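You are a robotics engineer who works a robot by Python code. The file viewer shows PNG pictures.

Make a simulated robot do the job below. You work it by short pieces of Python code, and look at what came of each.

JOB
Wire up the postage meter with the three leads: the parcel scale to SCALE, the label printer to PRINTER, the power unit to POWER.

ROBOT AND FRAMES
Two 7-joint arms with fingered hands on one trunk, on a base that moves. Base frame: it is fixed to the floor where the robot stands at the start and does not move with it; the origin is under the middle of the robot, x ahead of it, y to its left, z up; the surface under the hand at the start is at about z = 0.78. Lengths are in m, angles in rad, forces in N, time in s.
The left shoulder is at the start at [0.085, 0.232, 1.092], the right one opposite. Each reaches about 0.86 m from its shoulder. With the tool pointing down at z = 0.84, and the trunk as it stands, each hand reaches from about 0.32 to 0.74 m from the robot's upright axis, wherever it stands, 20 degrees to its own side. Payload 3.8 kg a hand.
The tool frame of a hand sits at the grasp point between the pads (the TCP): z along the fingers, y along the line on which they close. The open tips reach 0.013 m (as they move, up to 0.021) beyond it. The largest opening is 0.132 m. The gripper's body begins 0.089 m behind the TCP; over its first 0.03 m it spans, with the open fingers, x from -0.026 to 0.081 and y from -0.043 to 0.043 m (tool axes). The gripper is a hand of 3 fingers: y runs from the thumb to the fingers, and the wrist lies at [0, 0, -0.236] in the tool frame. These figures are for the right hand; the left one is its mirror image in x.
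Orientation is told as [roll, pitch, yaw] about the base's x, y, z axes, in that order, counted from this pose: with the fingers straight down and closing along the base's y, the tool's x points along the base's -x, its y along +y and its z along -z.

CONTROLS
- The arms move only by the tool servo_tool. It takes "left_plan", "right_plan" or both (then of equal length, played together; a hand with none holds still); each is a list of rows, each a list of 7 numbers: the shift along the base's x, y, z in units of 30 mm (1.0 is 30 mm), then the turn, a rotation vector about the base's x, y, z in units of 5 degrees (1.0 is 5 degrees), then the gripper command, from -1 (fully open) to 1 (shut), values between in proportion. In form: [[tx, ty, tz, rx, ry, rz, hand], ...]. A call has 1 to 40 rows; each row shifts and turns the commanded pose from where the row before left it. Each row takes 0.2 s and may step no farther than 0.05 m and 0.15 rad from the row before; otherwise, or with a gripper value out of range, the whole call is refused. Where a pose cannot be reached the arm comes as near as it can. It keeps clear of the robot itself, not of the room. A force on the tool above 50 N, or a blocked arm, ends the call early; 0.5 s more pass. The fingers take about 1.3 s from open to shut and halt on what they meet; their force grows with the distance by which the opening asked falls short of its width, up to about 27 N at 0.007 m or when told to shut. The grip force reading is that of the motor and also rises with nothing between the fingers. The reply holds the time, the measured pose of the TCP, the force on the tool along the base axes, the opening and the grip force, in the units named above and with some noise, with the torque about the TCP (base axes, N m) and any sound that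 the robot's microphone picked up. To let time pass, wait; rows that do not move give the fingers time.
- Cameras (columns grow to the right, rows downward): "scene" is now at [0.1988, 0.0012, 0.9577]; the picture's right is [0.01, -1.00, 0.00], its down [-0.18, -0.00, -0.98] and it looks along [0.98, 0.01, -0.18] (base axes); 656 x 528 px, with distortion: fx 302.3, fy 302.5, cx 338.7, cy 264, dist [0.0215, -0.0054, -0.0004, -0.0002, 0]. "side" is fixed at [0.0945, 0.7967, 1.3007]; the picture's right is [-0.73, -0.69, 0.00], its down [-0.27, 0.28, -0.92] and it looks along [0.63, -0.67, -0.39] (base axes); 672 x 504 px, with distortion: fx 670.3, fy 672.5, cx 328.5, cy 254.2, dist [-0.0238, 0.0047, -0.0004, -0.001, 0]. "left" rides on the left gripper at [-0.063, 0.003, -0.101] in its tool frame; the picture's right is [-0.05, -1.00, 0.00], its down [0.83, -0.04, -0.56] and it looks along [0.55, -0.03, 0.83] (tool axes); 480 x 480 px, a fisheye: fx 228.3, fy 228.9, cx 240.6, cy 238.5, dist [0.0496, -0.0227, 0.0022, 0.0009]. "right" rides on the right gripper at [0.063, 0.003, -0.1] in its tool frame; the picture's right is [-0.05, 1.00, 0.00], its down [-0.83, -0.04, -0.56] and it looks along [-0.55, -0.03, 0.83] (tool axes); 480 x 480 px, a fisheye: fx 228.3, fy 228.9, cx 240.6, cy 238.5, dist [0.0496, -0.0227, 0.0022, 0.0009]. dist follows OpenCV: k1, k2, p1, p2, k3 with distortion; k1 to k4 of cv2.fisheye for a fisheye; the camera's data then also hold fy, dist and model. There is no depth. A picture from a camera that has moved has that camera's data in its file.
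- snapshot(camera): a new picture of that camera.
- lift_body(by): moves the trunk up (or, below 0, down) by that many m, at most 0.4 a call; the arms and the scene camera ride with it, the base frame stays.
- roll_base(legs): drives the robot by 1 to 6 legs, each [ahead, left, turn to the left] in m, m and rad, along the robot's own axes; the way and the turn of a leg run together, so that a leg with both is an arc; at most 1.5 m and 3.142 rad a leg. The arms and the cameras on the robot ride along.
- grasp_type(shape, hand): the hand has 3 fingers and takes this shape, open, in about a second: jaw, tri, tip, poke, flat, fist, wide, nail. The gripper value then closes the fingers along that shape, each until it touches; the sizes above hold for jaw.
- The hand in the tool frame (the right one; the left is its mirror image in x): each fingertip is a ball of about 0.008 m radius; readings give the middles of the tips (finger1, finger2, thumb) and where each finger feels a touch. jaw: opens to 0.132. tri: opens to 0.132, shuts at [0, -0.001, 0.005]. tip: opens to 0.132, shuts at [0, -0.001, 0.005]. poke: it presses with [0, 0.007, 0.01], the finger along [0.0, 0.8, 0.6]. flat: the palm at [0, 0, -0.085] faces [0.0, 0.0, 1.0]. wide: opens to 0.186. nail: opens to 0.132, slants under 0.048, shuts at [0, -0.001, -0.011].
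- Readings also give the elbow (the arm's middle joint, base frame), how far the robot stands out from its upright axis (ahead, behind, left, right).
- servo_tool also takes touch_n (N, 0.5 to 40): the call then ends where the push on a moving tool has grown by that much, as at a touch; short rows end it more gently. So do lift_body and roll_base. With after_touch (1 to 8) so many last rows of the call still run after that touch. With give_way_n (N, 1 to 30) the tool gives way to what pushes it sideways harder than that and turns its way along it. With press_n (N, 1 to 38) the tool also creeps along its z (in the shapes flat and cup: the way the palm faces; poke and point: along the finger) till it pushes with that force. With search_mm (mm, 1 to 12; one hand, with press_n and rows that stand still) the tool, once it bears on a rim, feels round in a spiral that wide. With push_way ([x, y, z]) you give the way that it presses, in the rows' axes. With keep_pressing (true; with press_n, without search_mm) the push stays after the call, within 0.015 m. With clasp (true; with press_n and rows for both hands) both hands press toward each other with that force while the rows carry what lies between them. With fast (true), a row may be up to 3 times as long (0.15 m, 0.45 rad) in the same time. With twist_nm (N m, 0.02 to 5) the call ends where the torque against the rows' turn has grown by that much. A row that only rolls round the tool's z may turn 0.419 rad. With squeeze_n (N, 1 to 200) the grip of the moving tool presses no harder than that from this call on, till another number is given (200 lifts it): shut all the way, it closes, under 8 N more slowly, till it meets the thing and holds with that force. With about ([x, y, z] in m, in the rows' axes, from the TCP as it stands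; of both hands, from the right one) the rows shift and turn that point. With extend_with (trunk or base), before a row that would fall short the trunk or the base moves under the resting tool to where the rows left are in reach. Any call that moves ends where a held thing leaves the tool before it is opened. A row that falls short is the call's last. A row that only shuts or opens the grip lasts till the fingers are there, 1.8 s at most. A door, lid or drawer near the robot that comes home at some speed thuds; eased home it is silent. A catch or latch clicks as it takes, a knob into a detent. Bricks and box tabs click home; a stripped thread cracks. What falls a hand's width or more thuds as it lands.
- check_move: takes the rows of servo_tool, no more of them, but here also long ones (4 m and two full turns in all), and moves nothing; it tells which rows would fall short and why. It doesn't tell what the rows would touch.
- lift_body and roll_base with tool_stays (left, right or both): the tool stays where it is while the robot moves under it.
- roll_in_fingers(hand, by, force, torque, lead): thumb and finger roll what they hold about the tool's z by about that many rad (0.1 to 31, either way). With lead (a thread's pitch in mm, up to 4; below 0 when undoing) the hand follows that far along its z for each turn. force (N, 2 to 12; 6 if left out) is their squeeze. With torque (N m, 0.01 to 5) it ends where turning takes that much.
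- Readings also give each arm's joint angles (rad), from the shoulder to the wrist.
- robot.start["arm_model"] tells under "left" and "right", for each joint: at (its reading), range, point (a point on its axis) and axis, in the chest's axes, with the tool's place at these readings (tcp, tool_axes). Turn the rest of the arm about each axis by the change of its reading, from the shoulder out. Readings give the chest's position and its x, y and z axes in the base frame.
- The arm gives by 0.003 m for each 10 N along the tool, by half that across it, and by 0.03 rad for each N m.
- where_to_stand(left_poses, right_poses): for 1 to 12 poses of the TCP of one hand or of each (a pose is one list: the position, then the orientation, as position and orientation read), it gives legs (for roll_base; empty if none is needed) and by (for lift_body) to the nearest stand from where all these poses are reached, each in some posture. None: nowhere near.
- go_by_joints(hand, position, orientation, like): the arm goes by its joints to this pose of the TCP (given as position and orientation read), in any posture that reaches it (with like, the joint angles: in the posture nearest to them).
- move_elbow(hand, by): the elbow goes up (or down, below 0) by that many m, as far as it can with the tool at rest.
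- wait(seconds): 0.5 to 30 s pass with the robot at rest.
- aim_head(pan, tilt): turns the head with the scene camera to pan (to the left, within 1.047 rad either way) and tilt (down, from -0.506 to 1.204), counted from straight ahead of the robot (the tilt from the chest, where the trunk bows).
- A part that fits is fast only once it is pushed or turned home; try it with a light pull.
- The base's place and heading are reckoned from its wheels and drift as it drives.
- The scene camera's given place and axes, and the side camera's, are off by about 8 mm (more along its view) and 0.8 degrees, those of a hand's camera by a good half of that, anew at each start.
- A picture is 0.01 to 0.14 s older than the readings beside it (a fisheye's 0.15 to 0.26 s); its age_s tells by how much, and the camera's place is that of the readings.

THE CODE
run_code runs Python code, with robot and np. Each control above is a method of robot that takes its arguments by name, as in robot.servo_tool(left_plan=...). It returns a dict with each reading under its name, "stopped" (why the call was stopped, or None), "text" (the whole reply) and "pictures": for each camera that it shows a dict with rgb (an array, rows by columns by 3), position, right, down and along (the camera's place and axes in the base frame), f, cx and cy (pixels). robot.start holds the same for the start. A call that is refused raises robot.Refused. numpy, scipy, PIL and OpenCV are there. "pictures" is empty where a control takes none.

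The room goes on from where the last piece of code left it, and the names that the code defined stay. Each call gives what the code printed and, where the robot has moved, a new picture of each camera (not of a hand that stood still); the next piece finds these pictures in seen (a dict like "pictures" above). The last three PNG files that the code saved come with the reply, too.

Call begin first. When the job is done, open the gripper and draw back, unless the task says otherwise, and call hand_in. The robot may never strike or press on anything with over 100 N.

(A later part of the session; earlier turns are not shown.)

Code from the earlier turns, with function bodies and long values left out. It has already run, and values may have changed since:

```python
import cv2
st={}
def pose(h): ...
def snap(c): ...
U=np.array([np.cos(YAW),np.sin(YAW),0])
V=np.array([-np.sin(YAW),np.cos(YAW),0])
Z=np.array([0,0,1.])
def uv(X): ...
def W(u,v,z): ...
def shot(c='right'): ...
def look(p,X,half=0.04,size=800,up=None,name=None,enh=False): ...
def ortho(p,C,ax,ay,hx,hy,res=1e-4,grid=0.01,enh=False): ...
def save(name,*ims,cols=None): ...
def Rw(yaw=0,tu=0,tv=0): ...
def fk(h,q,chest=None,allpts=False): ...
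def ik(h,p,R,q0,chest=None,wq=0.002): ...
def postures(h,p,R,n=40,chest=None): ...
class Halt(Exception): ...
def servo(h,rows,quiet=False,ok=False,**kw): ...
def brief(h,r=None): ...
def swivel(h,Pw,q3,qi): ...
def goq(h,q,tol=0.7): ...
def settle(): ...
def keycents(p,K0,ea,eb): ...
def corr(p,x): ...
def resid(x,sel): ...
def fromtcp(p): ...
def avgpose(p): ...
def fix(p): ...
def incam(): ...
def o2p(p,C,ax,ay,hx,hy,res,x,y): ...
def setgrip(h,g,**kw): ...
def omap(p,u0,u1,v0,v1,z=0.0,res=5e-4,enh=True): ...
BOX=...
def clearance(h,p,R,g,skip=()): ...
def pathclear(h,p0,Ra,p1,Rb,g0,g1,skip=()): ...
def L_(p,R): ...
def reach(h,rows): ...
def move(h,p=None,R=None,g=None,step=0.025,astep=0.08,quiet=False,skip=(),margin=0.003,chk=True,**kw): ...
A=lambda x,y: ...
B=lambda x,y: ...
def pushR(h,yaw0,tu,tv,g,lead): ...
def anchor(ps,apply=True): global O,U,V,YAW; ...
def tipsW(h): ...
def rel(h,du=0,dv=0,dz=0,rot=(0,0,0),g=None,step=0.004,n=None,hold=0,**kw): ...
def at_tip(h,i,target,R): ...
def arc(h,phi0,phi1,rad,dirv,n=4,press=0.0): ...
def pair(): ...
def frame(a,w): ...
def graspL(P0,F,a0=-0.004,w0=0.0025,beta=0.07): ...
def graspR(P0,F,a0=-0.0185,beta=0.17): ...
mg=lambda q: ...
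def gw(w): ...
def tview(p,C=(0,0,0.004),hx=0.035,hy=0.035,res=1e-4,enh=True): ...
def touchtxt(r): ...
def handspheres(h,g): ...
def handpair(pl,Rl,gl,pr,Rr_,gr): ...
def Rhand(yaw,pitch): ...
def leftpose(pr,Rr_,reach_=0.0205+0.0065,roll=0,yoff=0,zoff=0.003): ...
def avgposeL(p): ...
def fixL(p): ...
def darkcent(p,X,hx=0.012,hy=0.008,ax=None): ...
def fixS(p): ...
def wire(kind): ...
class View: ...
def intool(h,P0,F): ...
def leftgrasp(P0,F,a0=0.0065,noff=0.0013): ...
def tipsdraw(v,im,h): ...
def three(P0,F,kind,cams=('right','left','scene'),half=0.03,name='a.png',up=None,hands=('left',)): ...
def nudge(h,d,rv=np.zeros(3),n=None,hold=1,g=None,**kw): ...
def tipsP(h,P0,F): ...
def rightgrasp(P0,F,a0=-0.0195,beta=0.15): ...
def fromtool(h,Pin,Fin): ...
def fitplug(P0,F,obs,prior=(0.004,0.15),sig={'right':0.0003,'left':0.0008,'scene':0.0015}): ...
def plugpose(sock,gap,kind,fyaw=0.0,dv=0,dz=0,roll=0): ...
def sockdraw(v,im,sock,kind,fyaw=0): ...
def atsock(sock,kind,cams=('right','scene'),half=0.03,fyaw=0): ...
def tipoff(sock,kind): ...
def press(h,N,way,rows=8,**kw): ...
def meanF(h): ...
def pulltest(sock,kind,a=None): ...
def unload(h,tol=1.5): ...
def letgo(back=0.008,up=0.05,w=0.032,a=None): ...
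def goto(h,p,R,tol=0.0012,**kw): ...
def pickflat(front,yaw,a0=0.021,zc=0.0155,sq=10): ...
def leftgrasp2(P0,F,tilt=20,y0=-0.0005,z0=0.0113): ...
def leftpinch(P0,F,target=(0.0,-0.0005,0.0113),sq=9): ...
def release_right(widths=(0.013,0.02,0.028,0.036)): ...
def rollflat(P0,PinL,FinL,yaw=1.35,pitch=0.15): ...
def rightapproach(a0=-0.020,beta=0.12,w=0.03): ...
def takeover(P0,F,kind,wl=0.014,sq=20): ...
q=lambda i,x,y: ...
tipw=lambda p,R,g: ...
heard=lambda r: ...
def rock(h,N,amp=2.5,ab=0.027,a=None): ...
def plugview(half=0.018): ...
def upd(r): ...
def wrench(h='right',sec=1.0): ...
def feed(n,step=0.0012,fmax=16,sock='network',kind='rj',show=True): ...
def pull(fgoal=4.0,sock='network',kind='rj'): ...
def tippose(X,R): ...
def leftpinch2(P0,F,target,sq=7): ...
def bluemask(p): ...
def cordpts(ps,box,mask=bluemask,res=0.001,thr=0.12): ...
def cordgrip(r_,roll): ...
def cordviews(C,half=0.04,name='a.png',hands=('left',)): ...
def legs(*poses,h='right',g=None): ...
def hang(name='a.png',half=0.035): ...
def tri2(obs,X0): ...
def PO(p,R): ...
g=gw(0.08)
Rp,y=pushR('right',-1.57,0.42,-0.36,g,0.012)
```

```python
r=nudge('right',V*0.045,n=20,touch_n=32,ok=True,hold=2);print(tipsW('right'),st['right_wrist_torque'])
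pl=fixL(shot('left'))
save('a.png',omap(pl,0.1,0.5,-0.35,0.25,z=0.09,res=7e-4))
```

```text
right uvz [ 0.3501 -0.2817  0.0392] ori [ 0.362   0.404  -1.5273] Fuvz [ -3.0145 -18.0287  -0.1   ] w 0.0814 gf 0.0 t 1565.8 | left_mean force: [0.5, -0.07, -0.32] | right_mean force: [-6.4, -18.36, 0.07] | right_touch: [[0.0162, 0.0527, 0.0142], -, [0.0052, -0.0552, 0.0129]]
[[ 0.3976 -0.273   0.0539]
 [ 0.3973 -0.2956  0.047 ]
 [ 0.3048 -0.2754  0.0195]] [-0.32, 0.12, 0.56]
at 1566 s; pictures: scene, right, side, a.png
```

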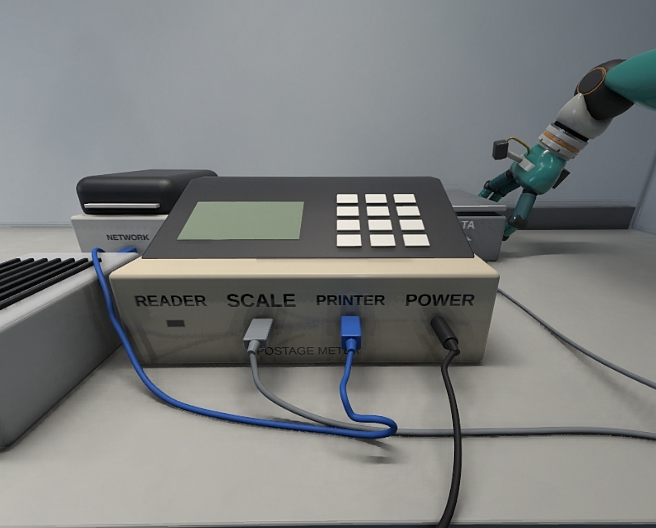

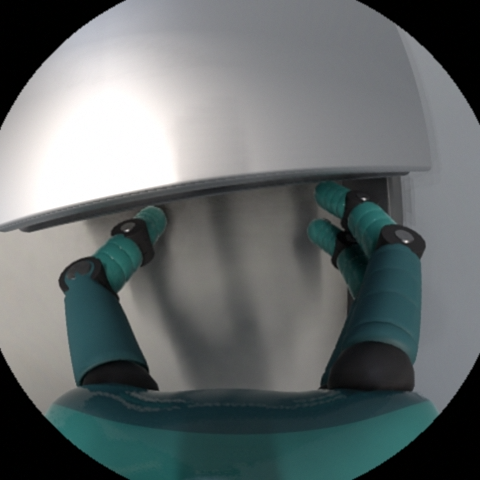

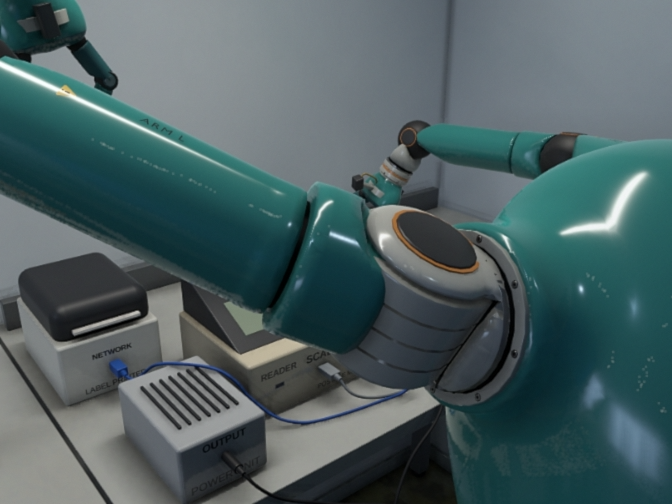

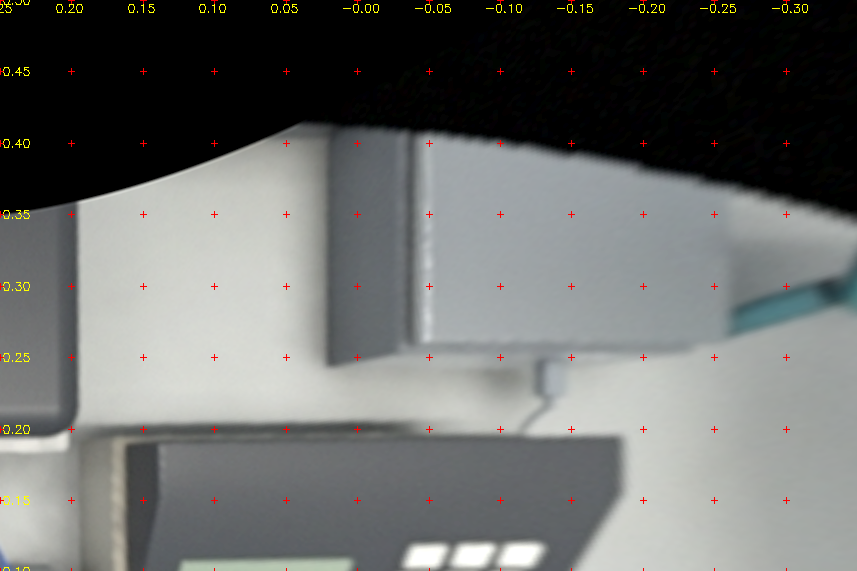

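```python
r=nudge('right',V*0.06,n=26,touch_n=14,ok=True,hold=2);print(tipsW('right'),st['right_wrist_torque'])
pl=fixL(shot('left'))
save('a.png',omap(pl,0.1,0.42,-0.3,0.2,z=0.09,res=6e-4),View(pl,W(0.23,-0.14,0.04),half=0.06,size=533).im)
```

```text
right uvz [ 0.3518 -0.2185  0.0389] ori [ 0.366   0.411  -1.5323] Fuvz [ -2.4171 -15.2121  -0.7   ] w 0.0799 gf 0.1 t 1571.7 | left_mean force: [0.18, -0.14, -0.19] | right_mean force: [-4.62, -16.05, -0.53] | right_touch: [[0.0157, 0.0486, 0.0147], -, [0.0049, -0.0551, 0.013]]
[[ 0.3973 -0.2104  0.055 ]
 [ 0.3989 -0.2328  0.0468]
 [ 0.3067 -0.2119  0.0191]] [-0.27, -0.01, 0.27]
at 1572 s; pictures: scene, right, side, a.png
```

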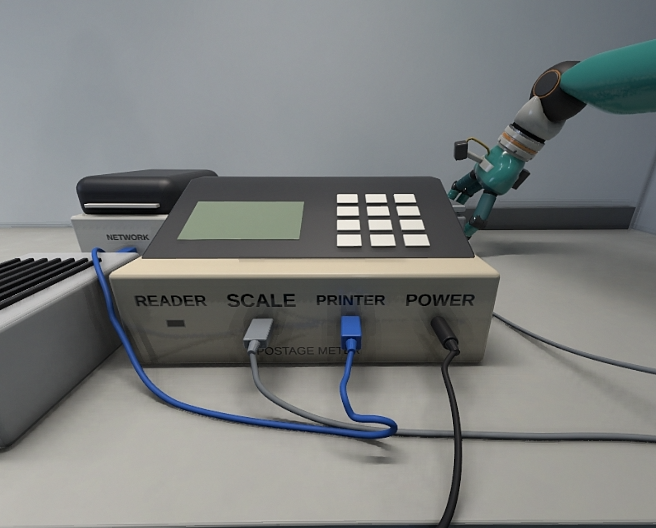

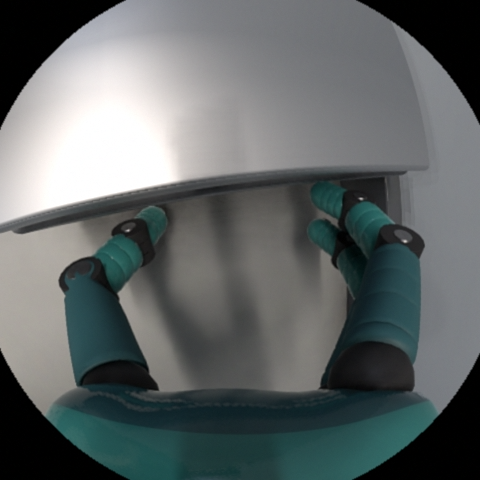

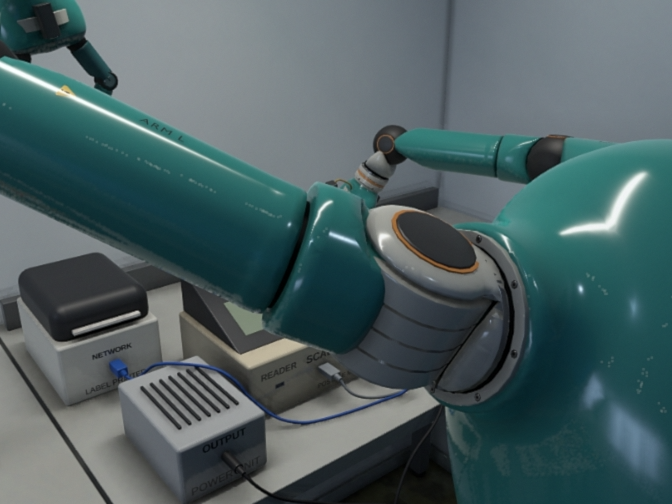

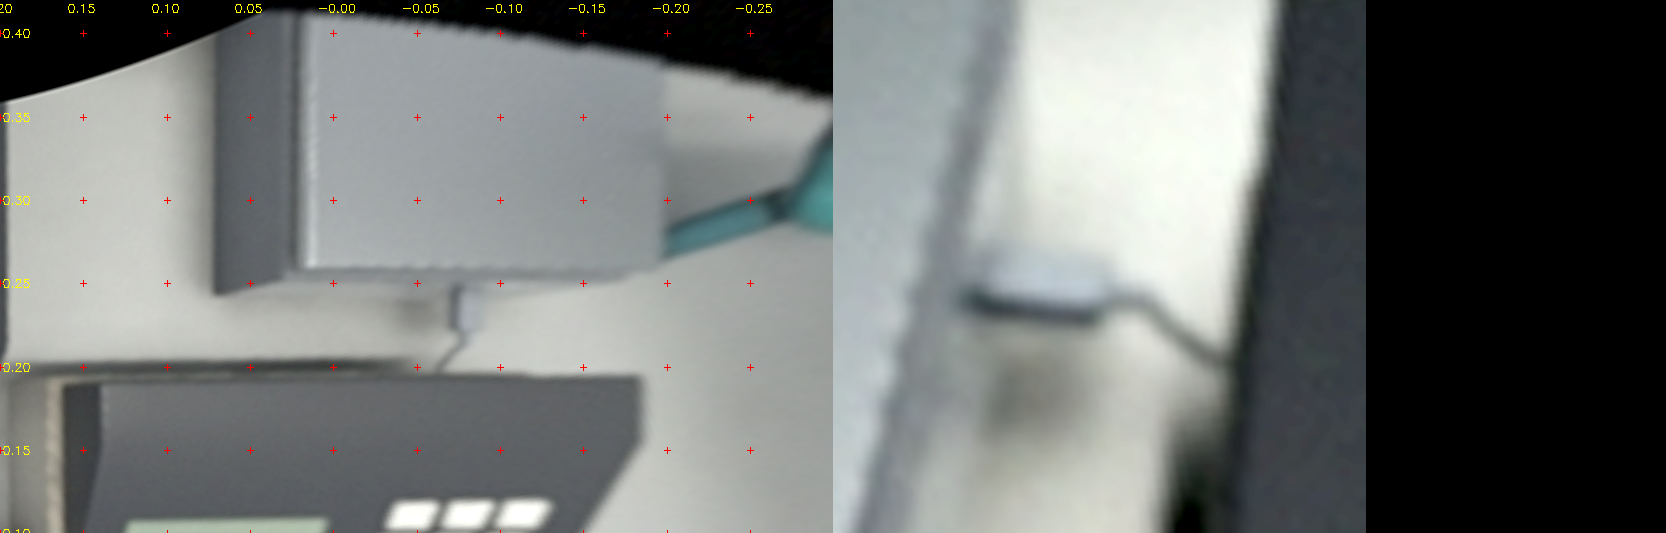

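```python
r=nudge('right',V*0.023,n=12,touch_n=12,ok=True,hold=2)
pl1=fixL(shot('left'))
r=nudge('right',V*0.023,n=12,touch_n=12,ok=True,hold=2);print(tipsW('right'))
r=nudge('right',-V*0.03,n=8,ok=True,hold=2)
pl=fixL(shot('left'))
save('a.png',omap(pl,0.1,0.42,-0.3,0.2,z=0.09,res=6e-4),View(pl1,W(0.23,-0.11,0.04),half=0.06,size=533).im,View(pl,W(0.23,-0.09,0.04),half=0.06,size=533).im)
```

```text
right uvz [ 0.352  -0.1977  0.0391] ori [ 0.362   0.408  -1.5323] Fuvz [ -1.6783 -16.1144   0.5   ] w 0.0815 gf 0.0 t 1574.8 | left_mean force: [0.12, -0.06, -0.11] | right_mean force: [-3.66, -15.2, -0.85] | right_touch: [[0.0159, 0.0517, 0.0138], -, [0.0045, -0.0552, 0.0131]]
right uvz [ 0.3524 -0.1749  0.0394] ori [ 0.363   0.408  -1.5343] Fuvz [ -1.9869 -16.7661   0.1   ] w 0.0792 gf 0.7 t 1577.8 | left_mean force: [0.25, 0.11, -0.15] | right_mean force: [-3.76, -15.95, 0.59] | right_touch: [[0.0158, 0.0482, 0.013], -, [0.0042, -0.0548, 0.0135]]
[[ 0.3984 -0.167   0.0549]
 [ 0.3991 -0.1884  0.0447]
 [ 0.3072 -0.1676  0.0198]]
right uvz [ 0.3532 -0.1927  0.0406] ori [ 0.365   0.427  -1.5323] Fuvz [ 0.2705 -0.4657  0.6   ] w 0.0799 gf 0.2 t 1579.9 | left_mean force: [0.05, -0.22, 0.18] | right_mean force: [0.11, -0.31, -0.03]
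at 1580 s; pictures: scene, right, side
```

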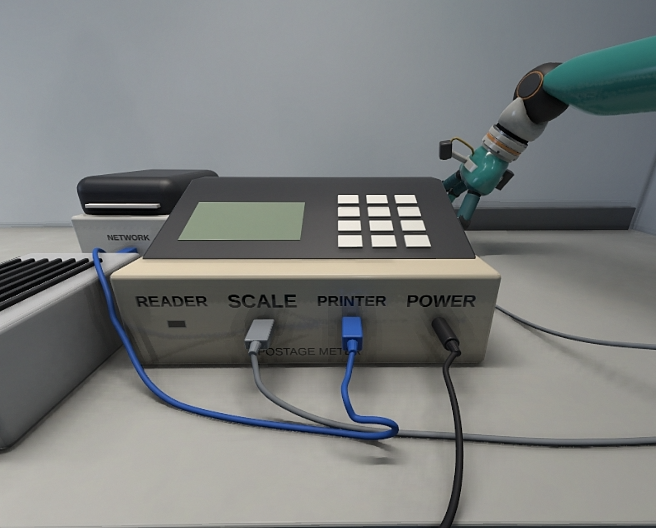

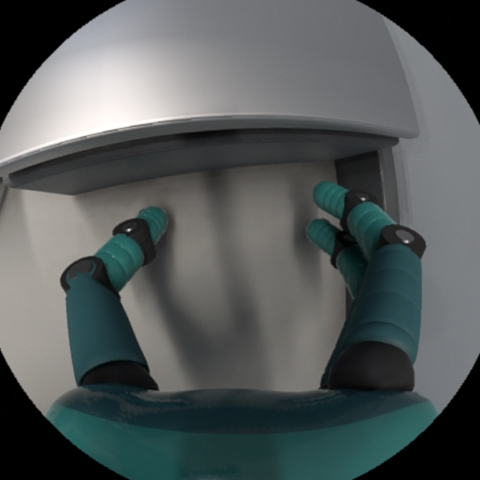

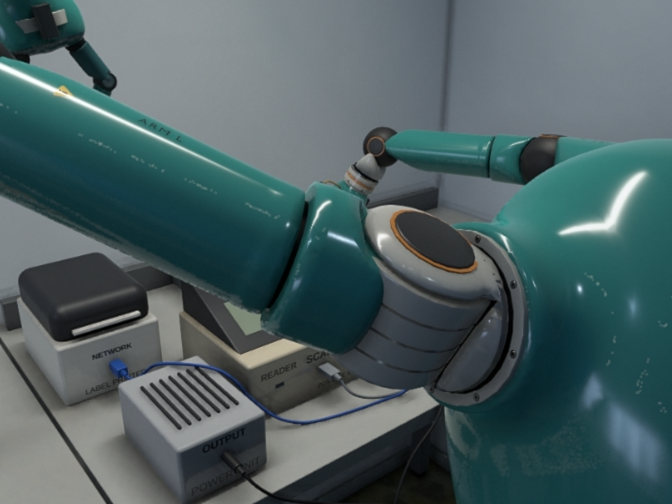

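```python
BOX['scale']=[0.257,0.46,-0.161,0.06,0.092]
move('right',W(0.34,-0.23,0.08),Rp,step=0.012,quiet=True)
move('right',W(0.30,-0.23,0.22),Rp,step=0.02,quiet=True)
goto('right',W(0.27,-0.09,0.22),Rw(0.0,0,-0.2),step=0.02,astep=0.08);p3=fix(shot())
save('a.png',omap(p3,0.1,0.5,-0.3,0.25,z=0.09,res=6e-4))
save('c.png',View(p3,W(0.235,-0.095,0.042),half=0.045,up=U).im)
```

```text
right uvz [ 0.2701 -0.0909  0.2196] ori [-0.007  -0.211  -0.0033] Fuvz [-0.4248  0.1398 -0.2   ] w 0.0799 gf 0.0 t 1588.6
at 1589 s; pictures: scene, right, side, a.png, c.png
```

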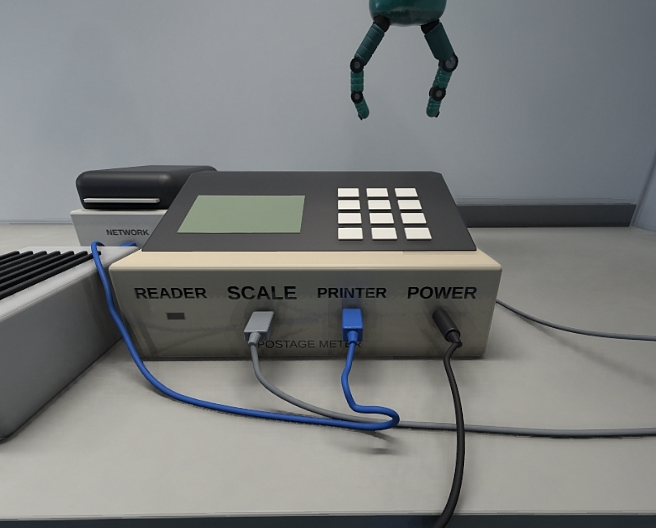

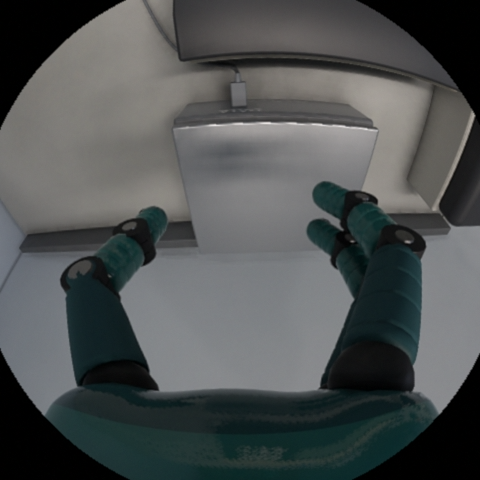

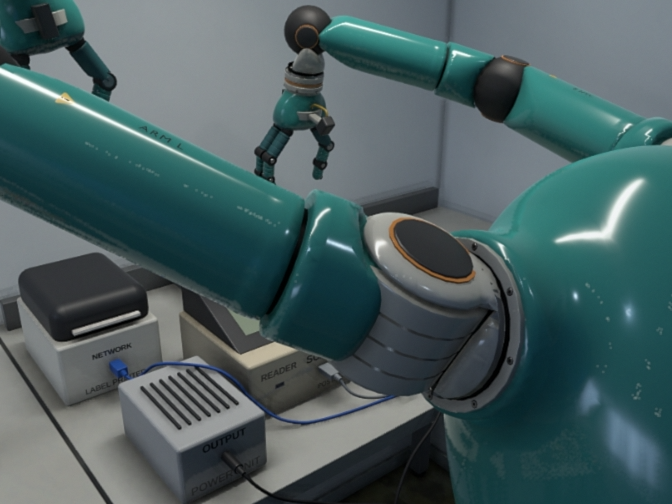

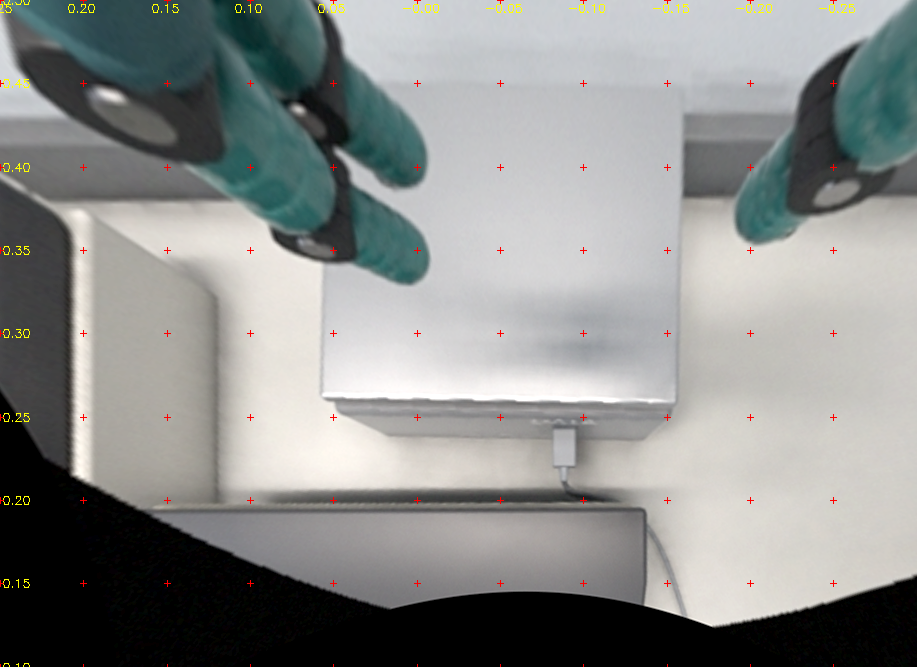

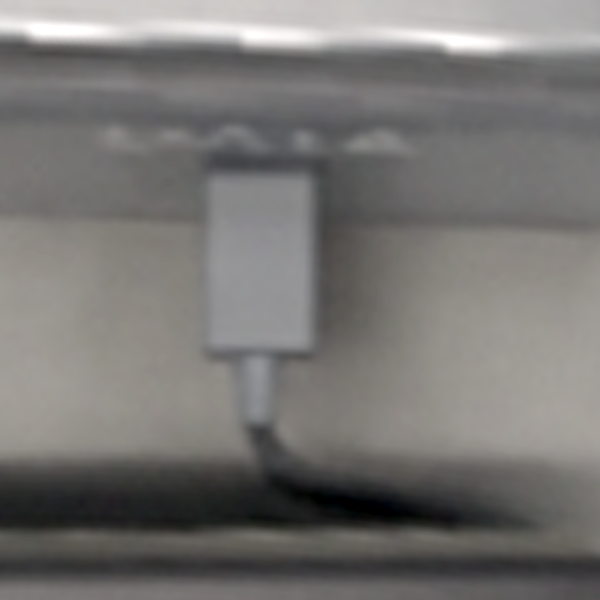

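```python
move('right',W(0.1,-0.06,0.25),Rw(0,0,-0.1),step=0.025,quiet=True)
goto('right',W(0.04,-0.02,0.16),Rw(0),step=0.02);p4=fix(shot())
move('right',W(0.02,-0.25,0.25),Rw(0),step=0.025,quiet=True)
goto('left',W(0.09,0.28,0.22),Rw(0,-0.05,0),step=0.02);pl=fixL(shot('left'))
save('a.png',omap(p4,-0.06,0.03,-0.12,0.08,z=0.046,res=2e-4))
save('b.png',View(pl,W(0.165,0.27,0.042),half=0.035,up=U).im)
move('left',W(0.03,0.27,0.38),Rw(0,-0.1,0),step=0.025,quiet=True)
```

```text
right uvz [ 0.0405 -0.0195  0.1601] ori [-0.002   0.001   0.0027] Fuvz [ 0.2387  0.4393 -0.7   ] w 0.0799 gf 0.2 t 1593.3 | left_mean force: [-0.36, -0.5, 0.08] | right_mean force: [0.01, -0.41, -0.21]
left uvz [0.0888 0.2804 0.2191] ori [-0.054   0.002  -0.0033] Fuvz [-0.1307  0.8905 -0.7   ] w 0.0234 gf 0.1 t 1598.9 | left_mean force: [-0.03, 0.01, 0.01] | right_mean force: [0.54, 0.25, 0.24]
at 1601 s; pictures: scene, right, left, side, a.png, b.png
```

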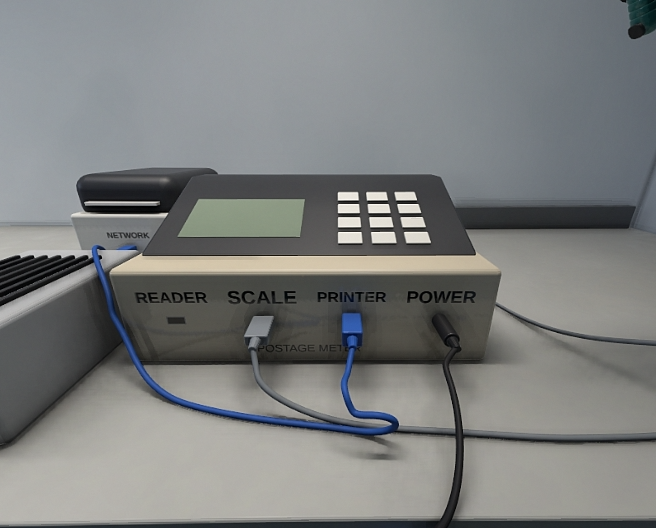

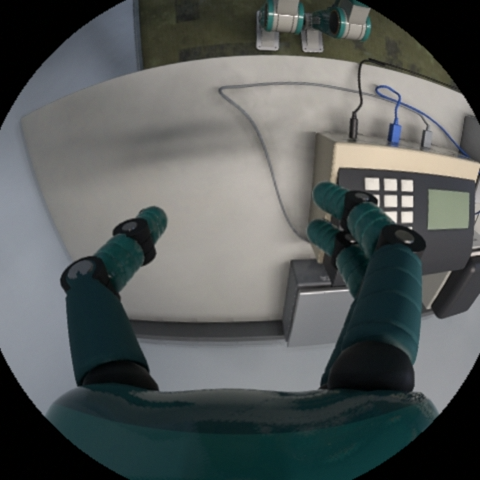

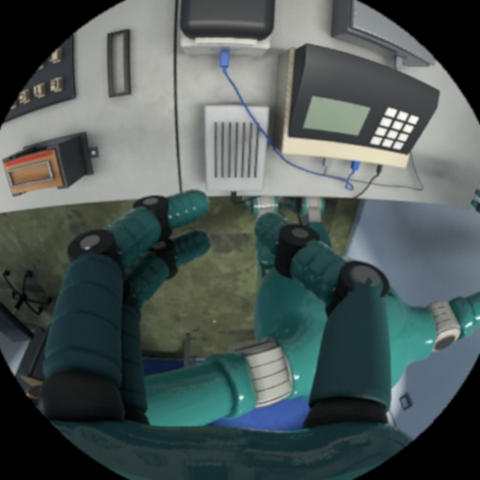

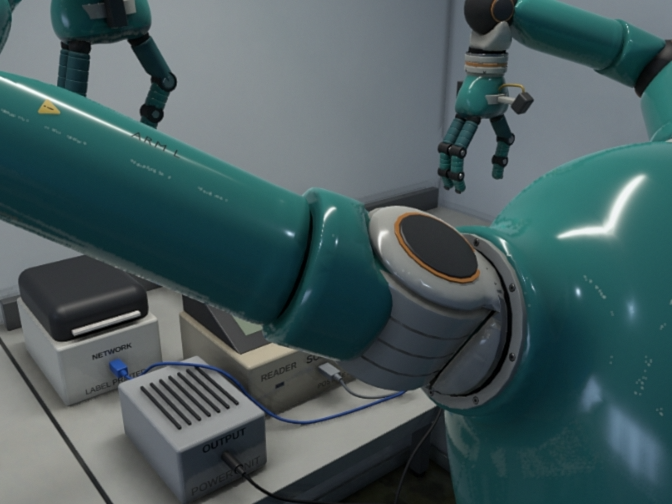

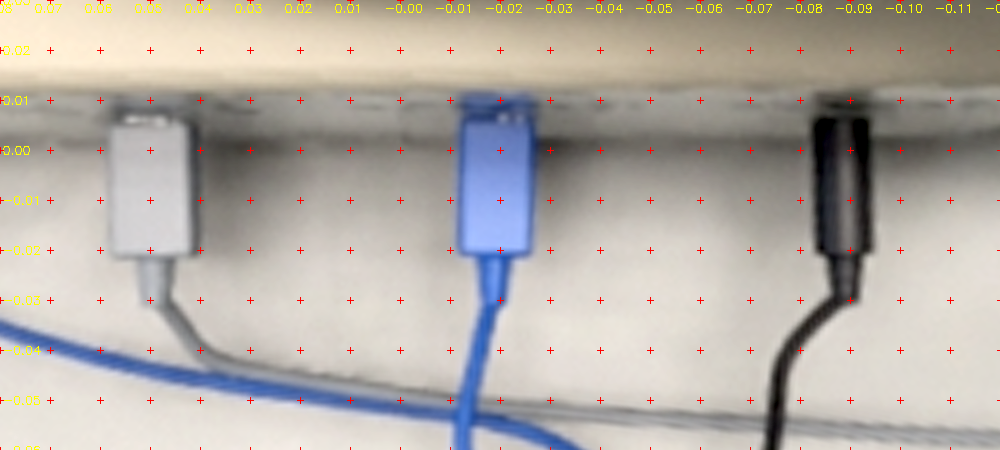

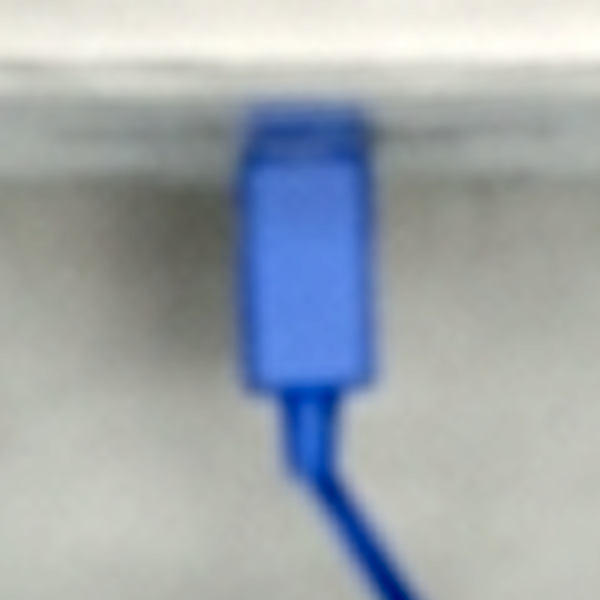

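```python
setgrip('right',-1.0);setgrip('left',-1.0)
r=upd(robot.roll_base(legs=[[-0.12,0,0]]));print(r['stopped'],st['robot x, y, heading'],uv(pose('left')[0]),uv(pose('right')[0]))
r=upd(robot.move_elbow(hand='left',by=-0.2));print(r['stopped'],uv(np.array(st['left_elbow'])))
sd=snap('side');s0=robot.start['pictures']['side']
save('a.png',s0['rgb'],sd['rgb'])
```

```text
None [0.1155, 0.2533, -0.124] [-0.0879  0.2706  0.3808] [-0.0986 -0.2526  0.2493]
None [-0.2754  0.4628  0.4555]
at 1606 s; pictures: scene, right, left, side, a.png
```

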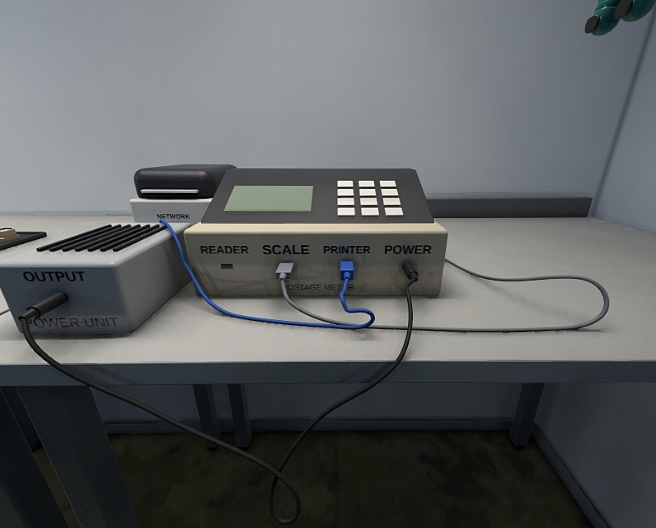

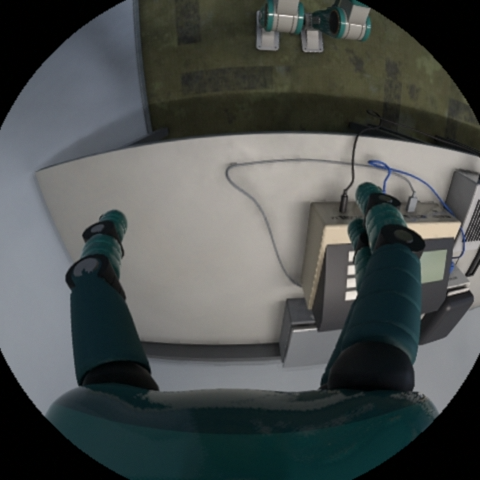

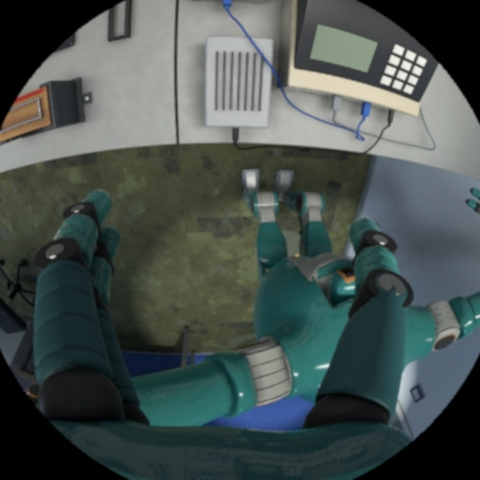

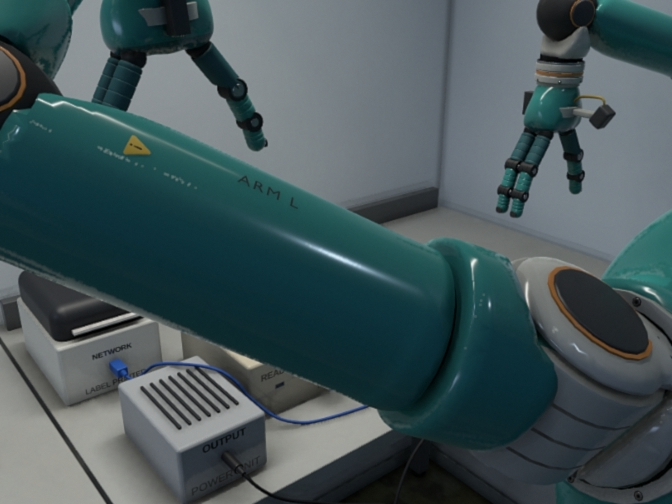

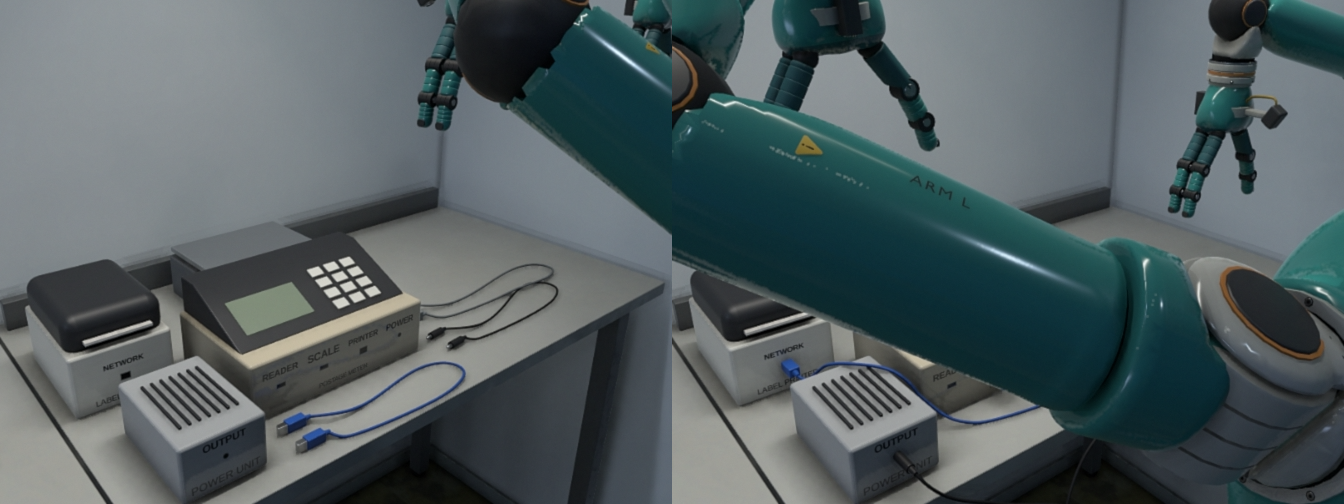

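```python
r=upd(robot.roll_base(legs=[[0.03,0.165,0]]));print(r['stopped'],st['robot x, y, heading'],uv(pose('left')[0]),uv(pose('right')[0]))
sd=snap('side')
def crop(im,x0,y0,x1,y1,k=3): return cv2.resize(np.ascontiguousarray(im[y0:y1,x0:x1]),None,fx=k,fy=k,interpolation=cv2.INTER_CUBIC)
save('a.png',omap(s0,0.1,0.52,-0.25,0.4,z=0.092,res=7e-4),omap(sd,0.1,0.52,-0.25,0.4,z=0.092,res=7e-4),cols=1)
save('b.png',omap(seen['side'],-0.12,0.42,0.15,0.42,z=0.002,res=7e-4),omap(s0,-0.12,0.42,0.15,0.42,z=0.002,res=7e-4))
```

```text
None [0.1679, 0.4157, -0.129] [-0.0617  0.4368  0.3816] [-0.0707 -0.0857  0.2492]
at 1608 s; pictures: scene, right, left, side, a.png, b.png
```

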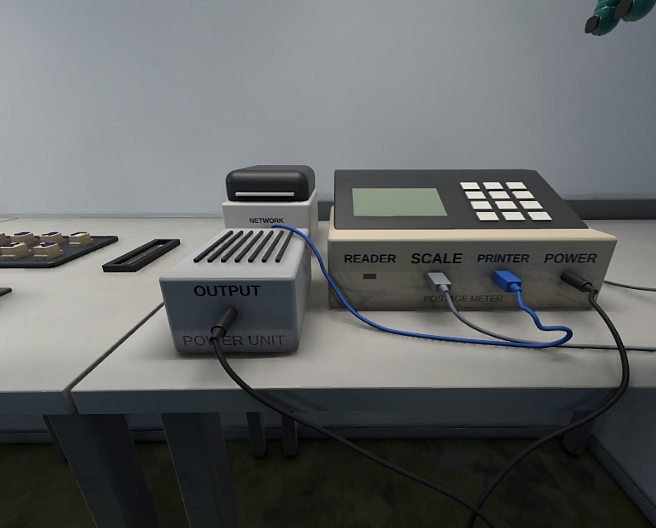

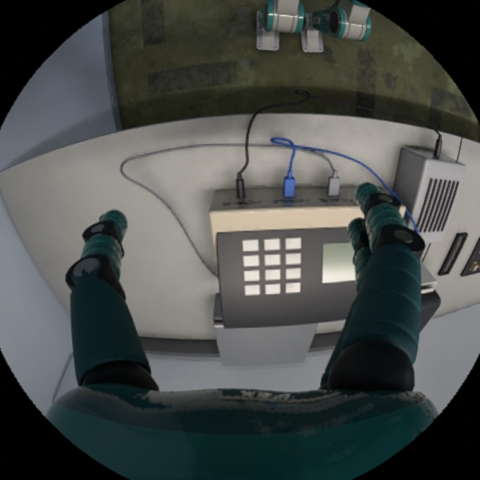

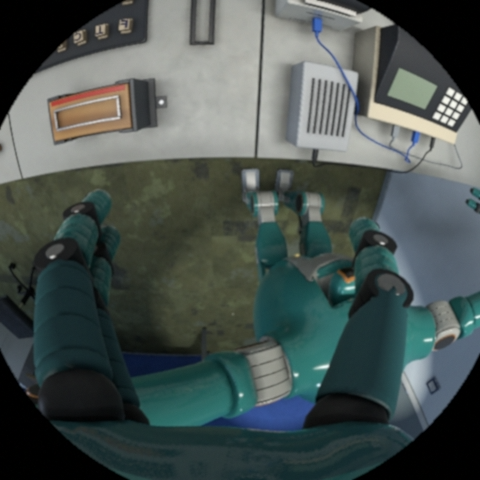

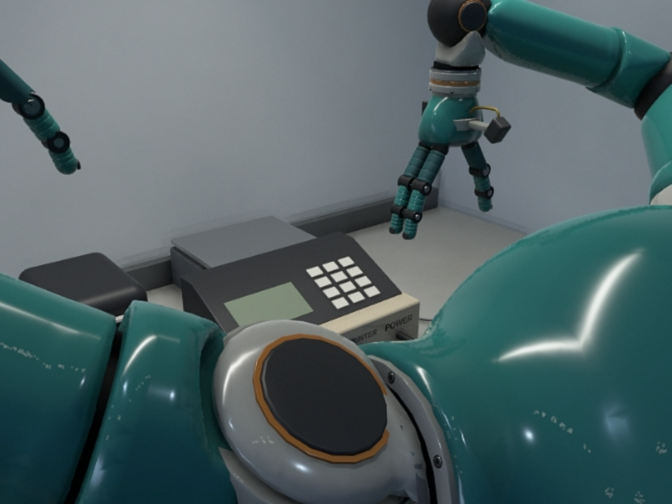

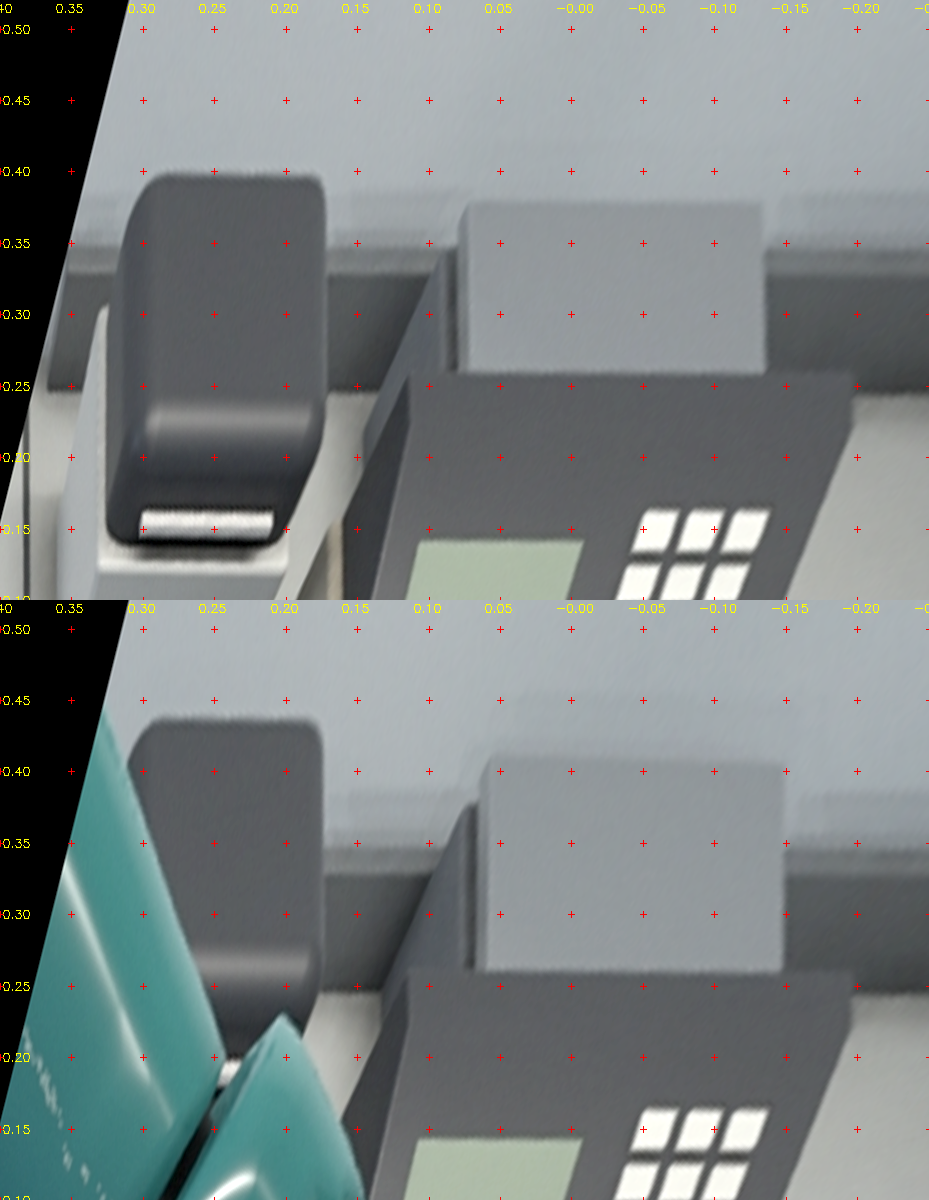

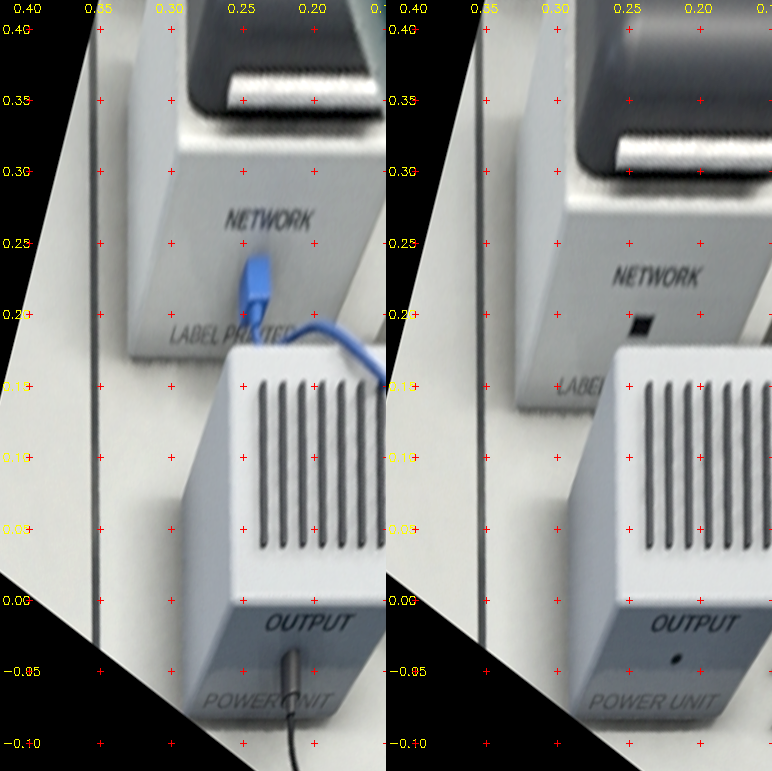

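Request:
hand_in()

```text
Handed in.
```

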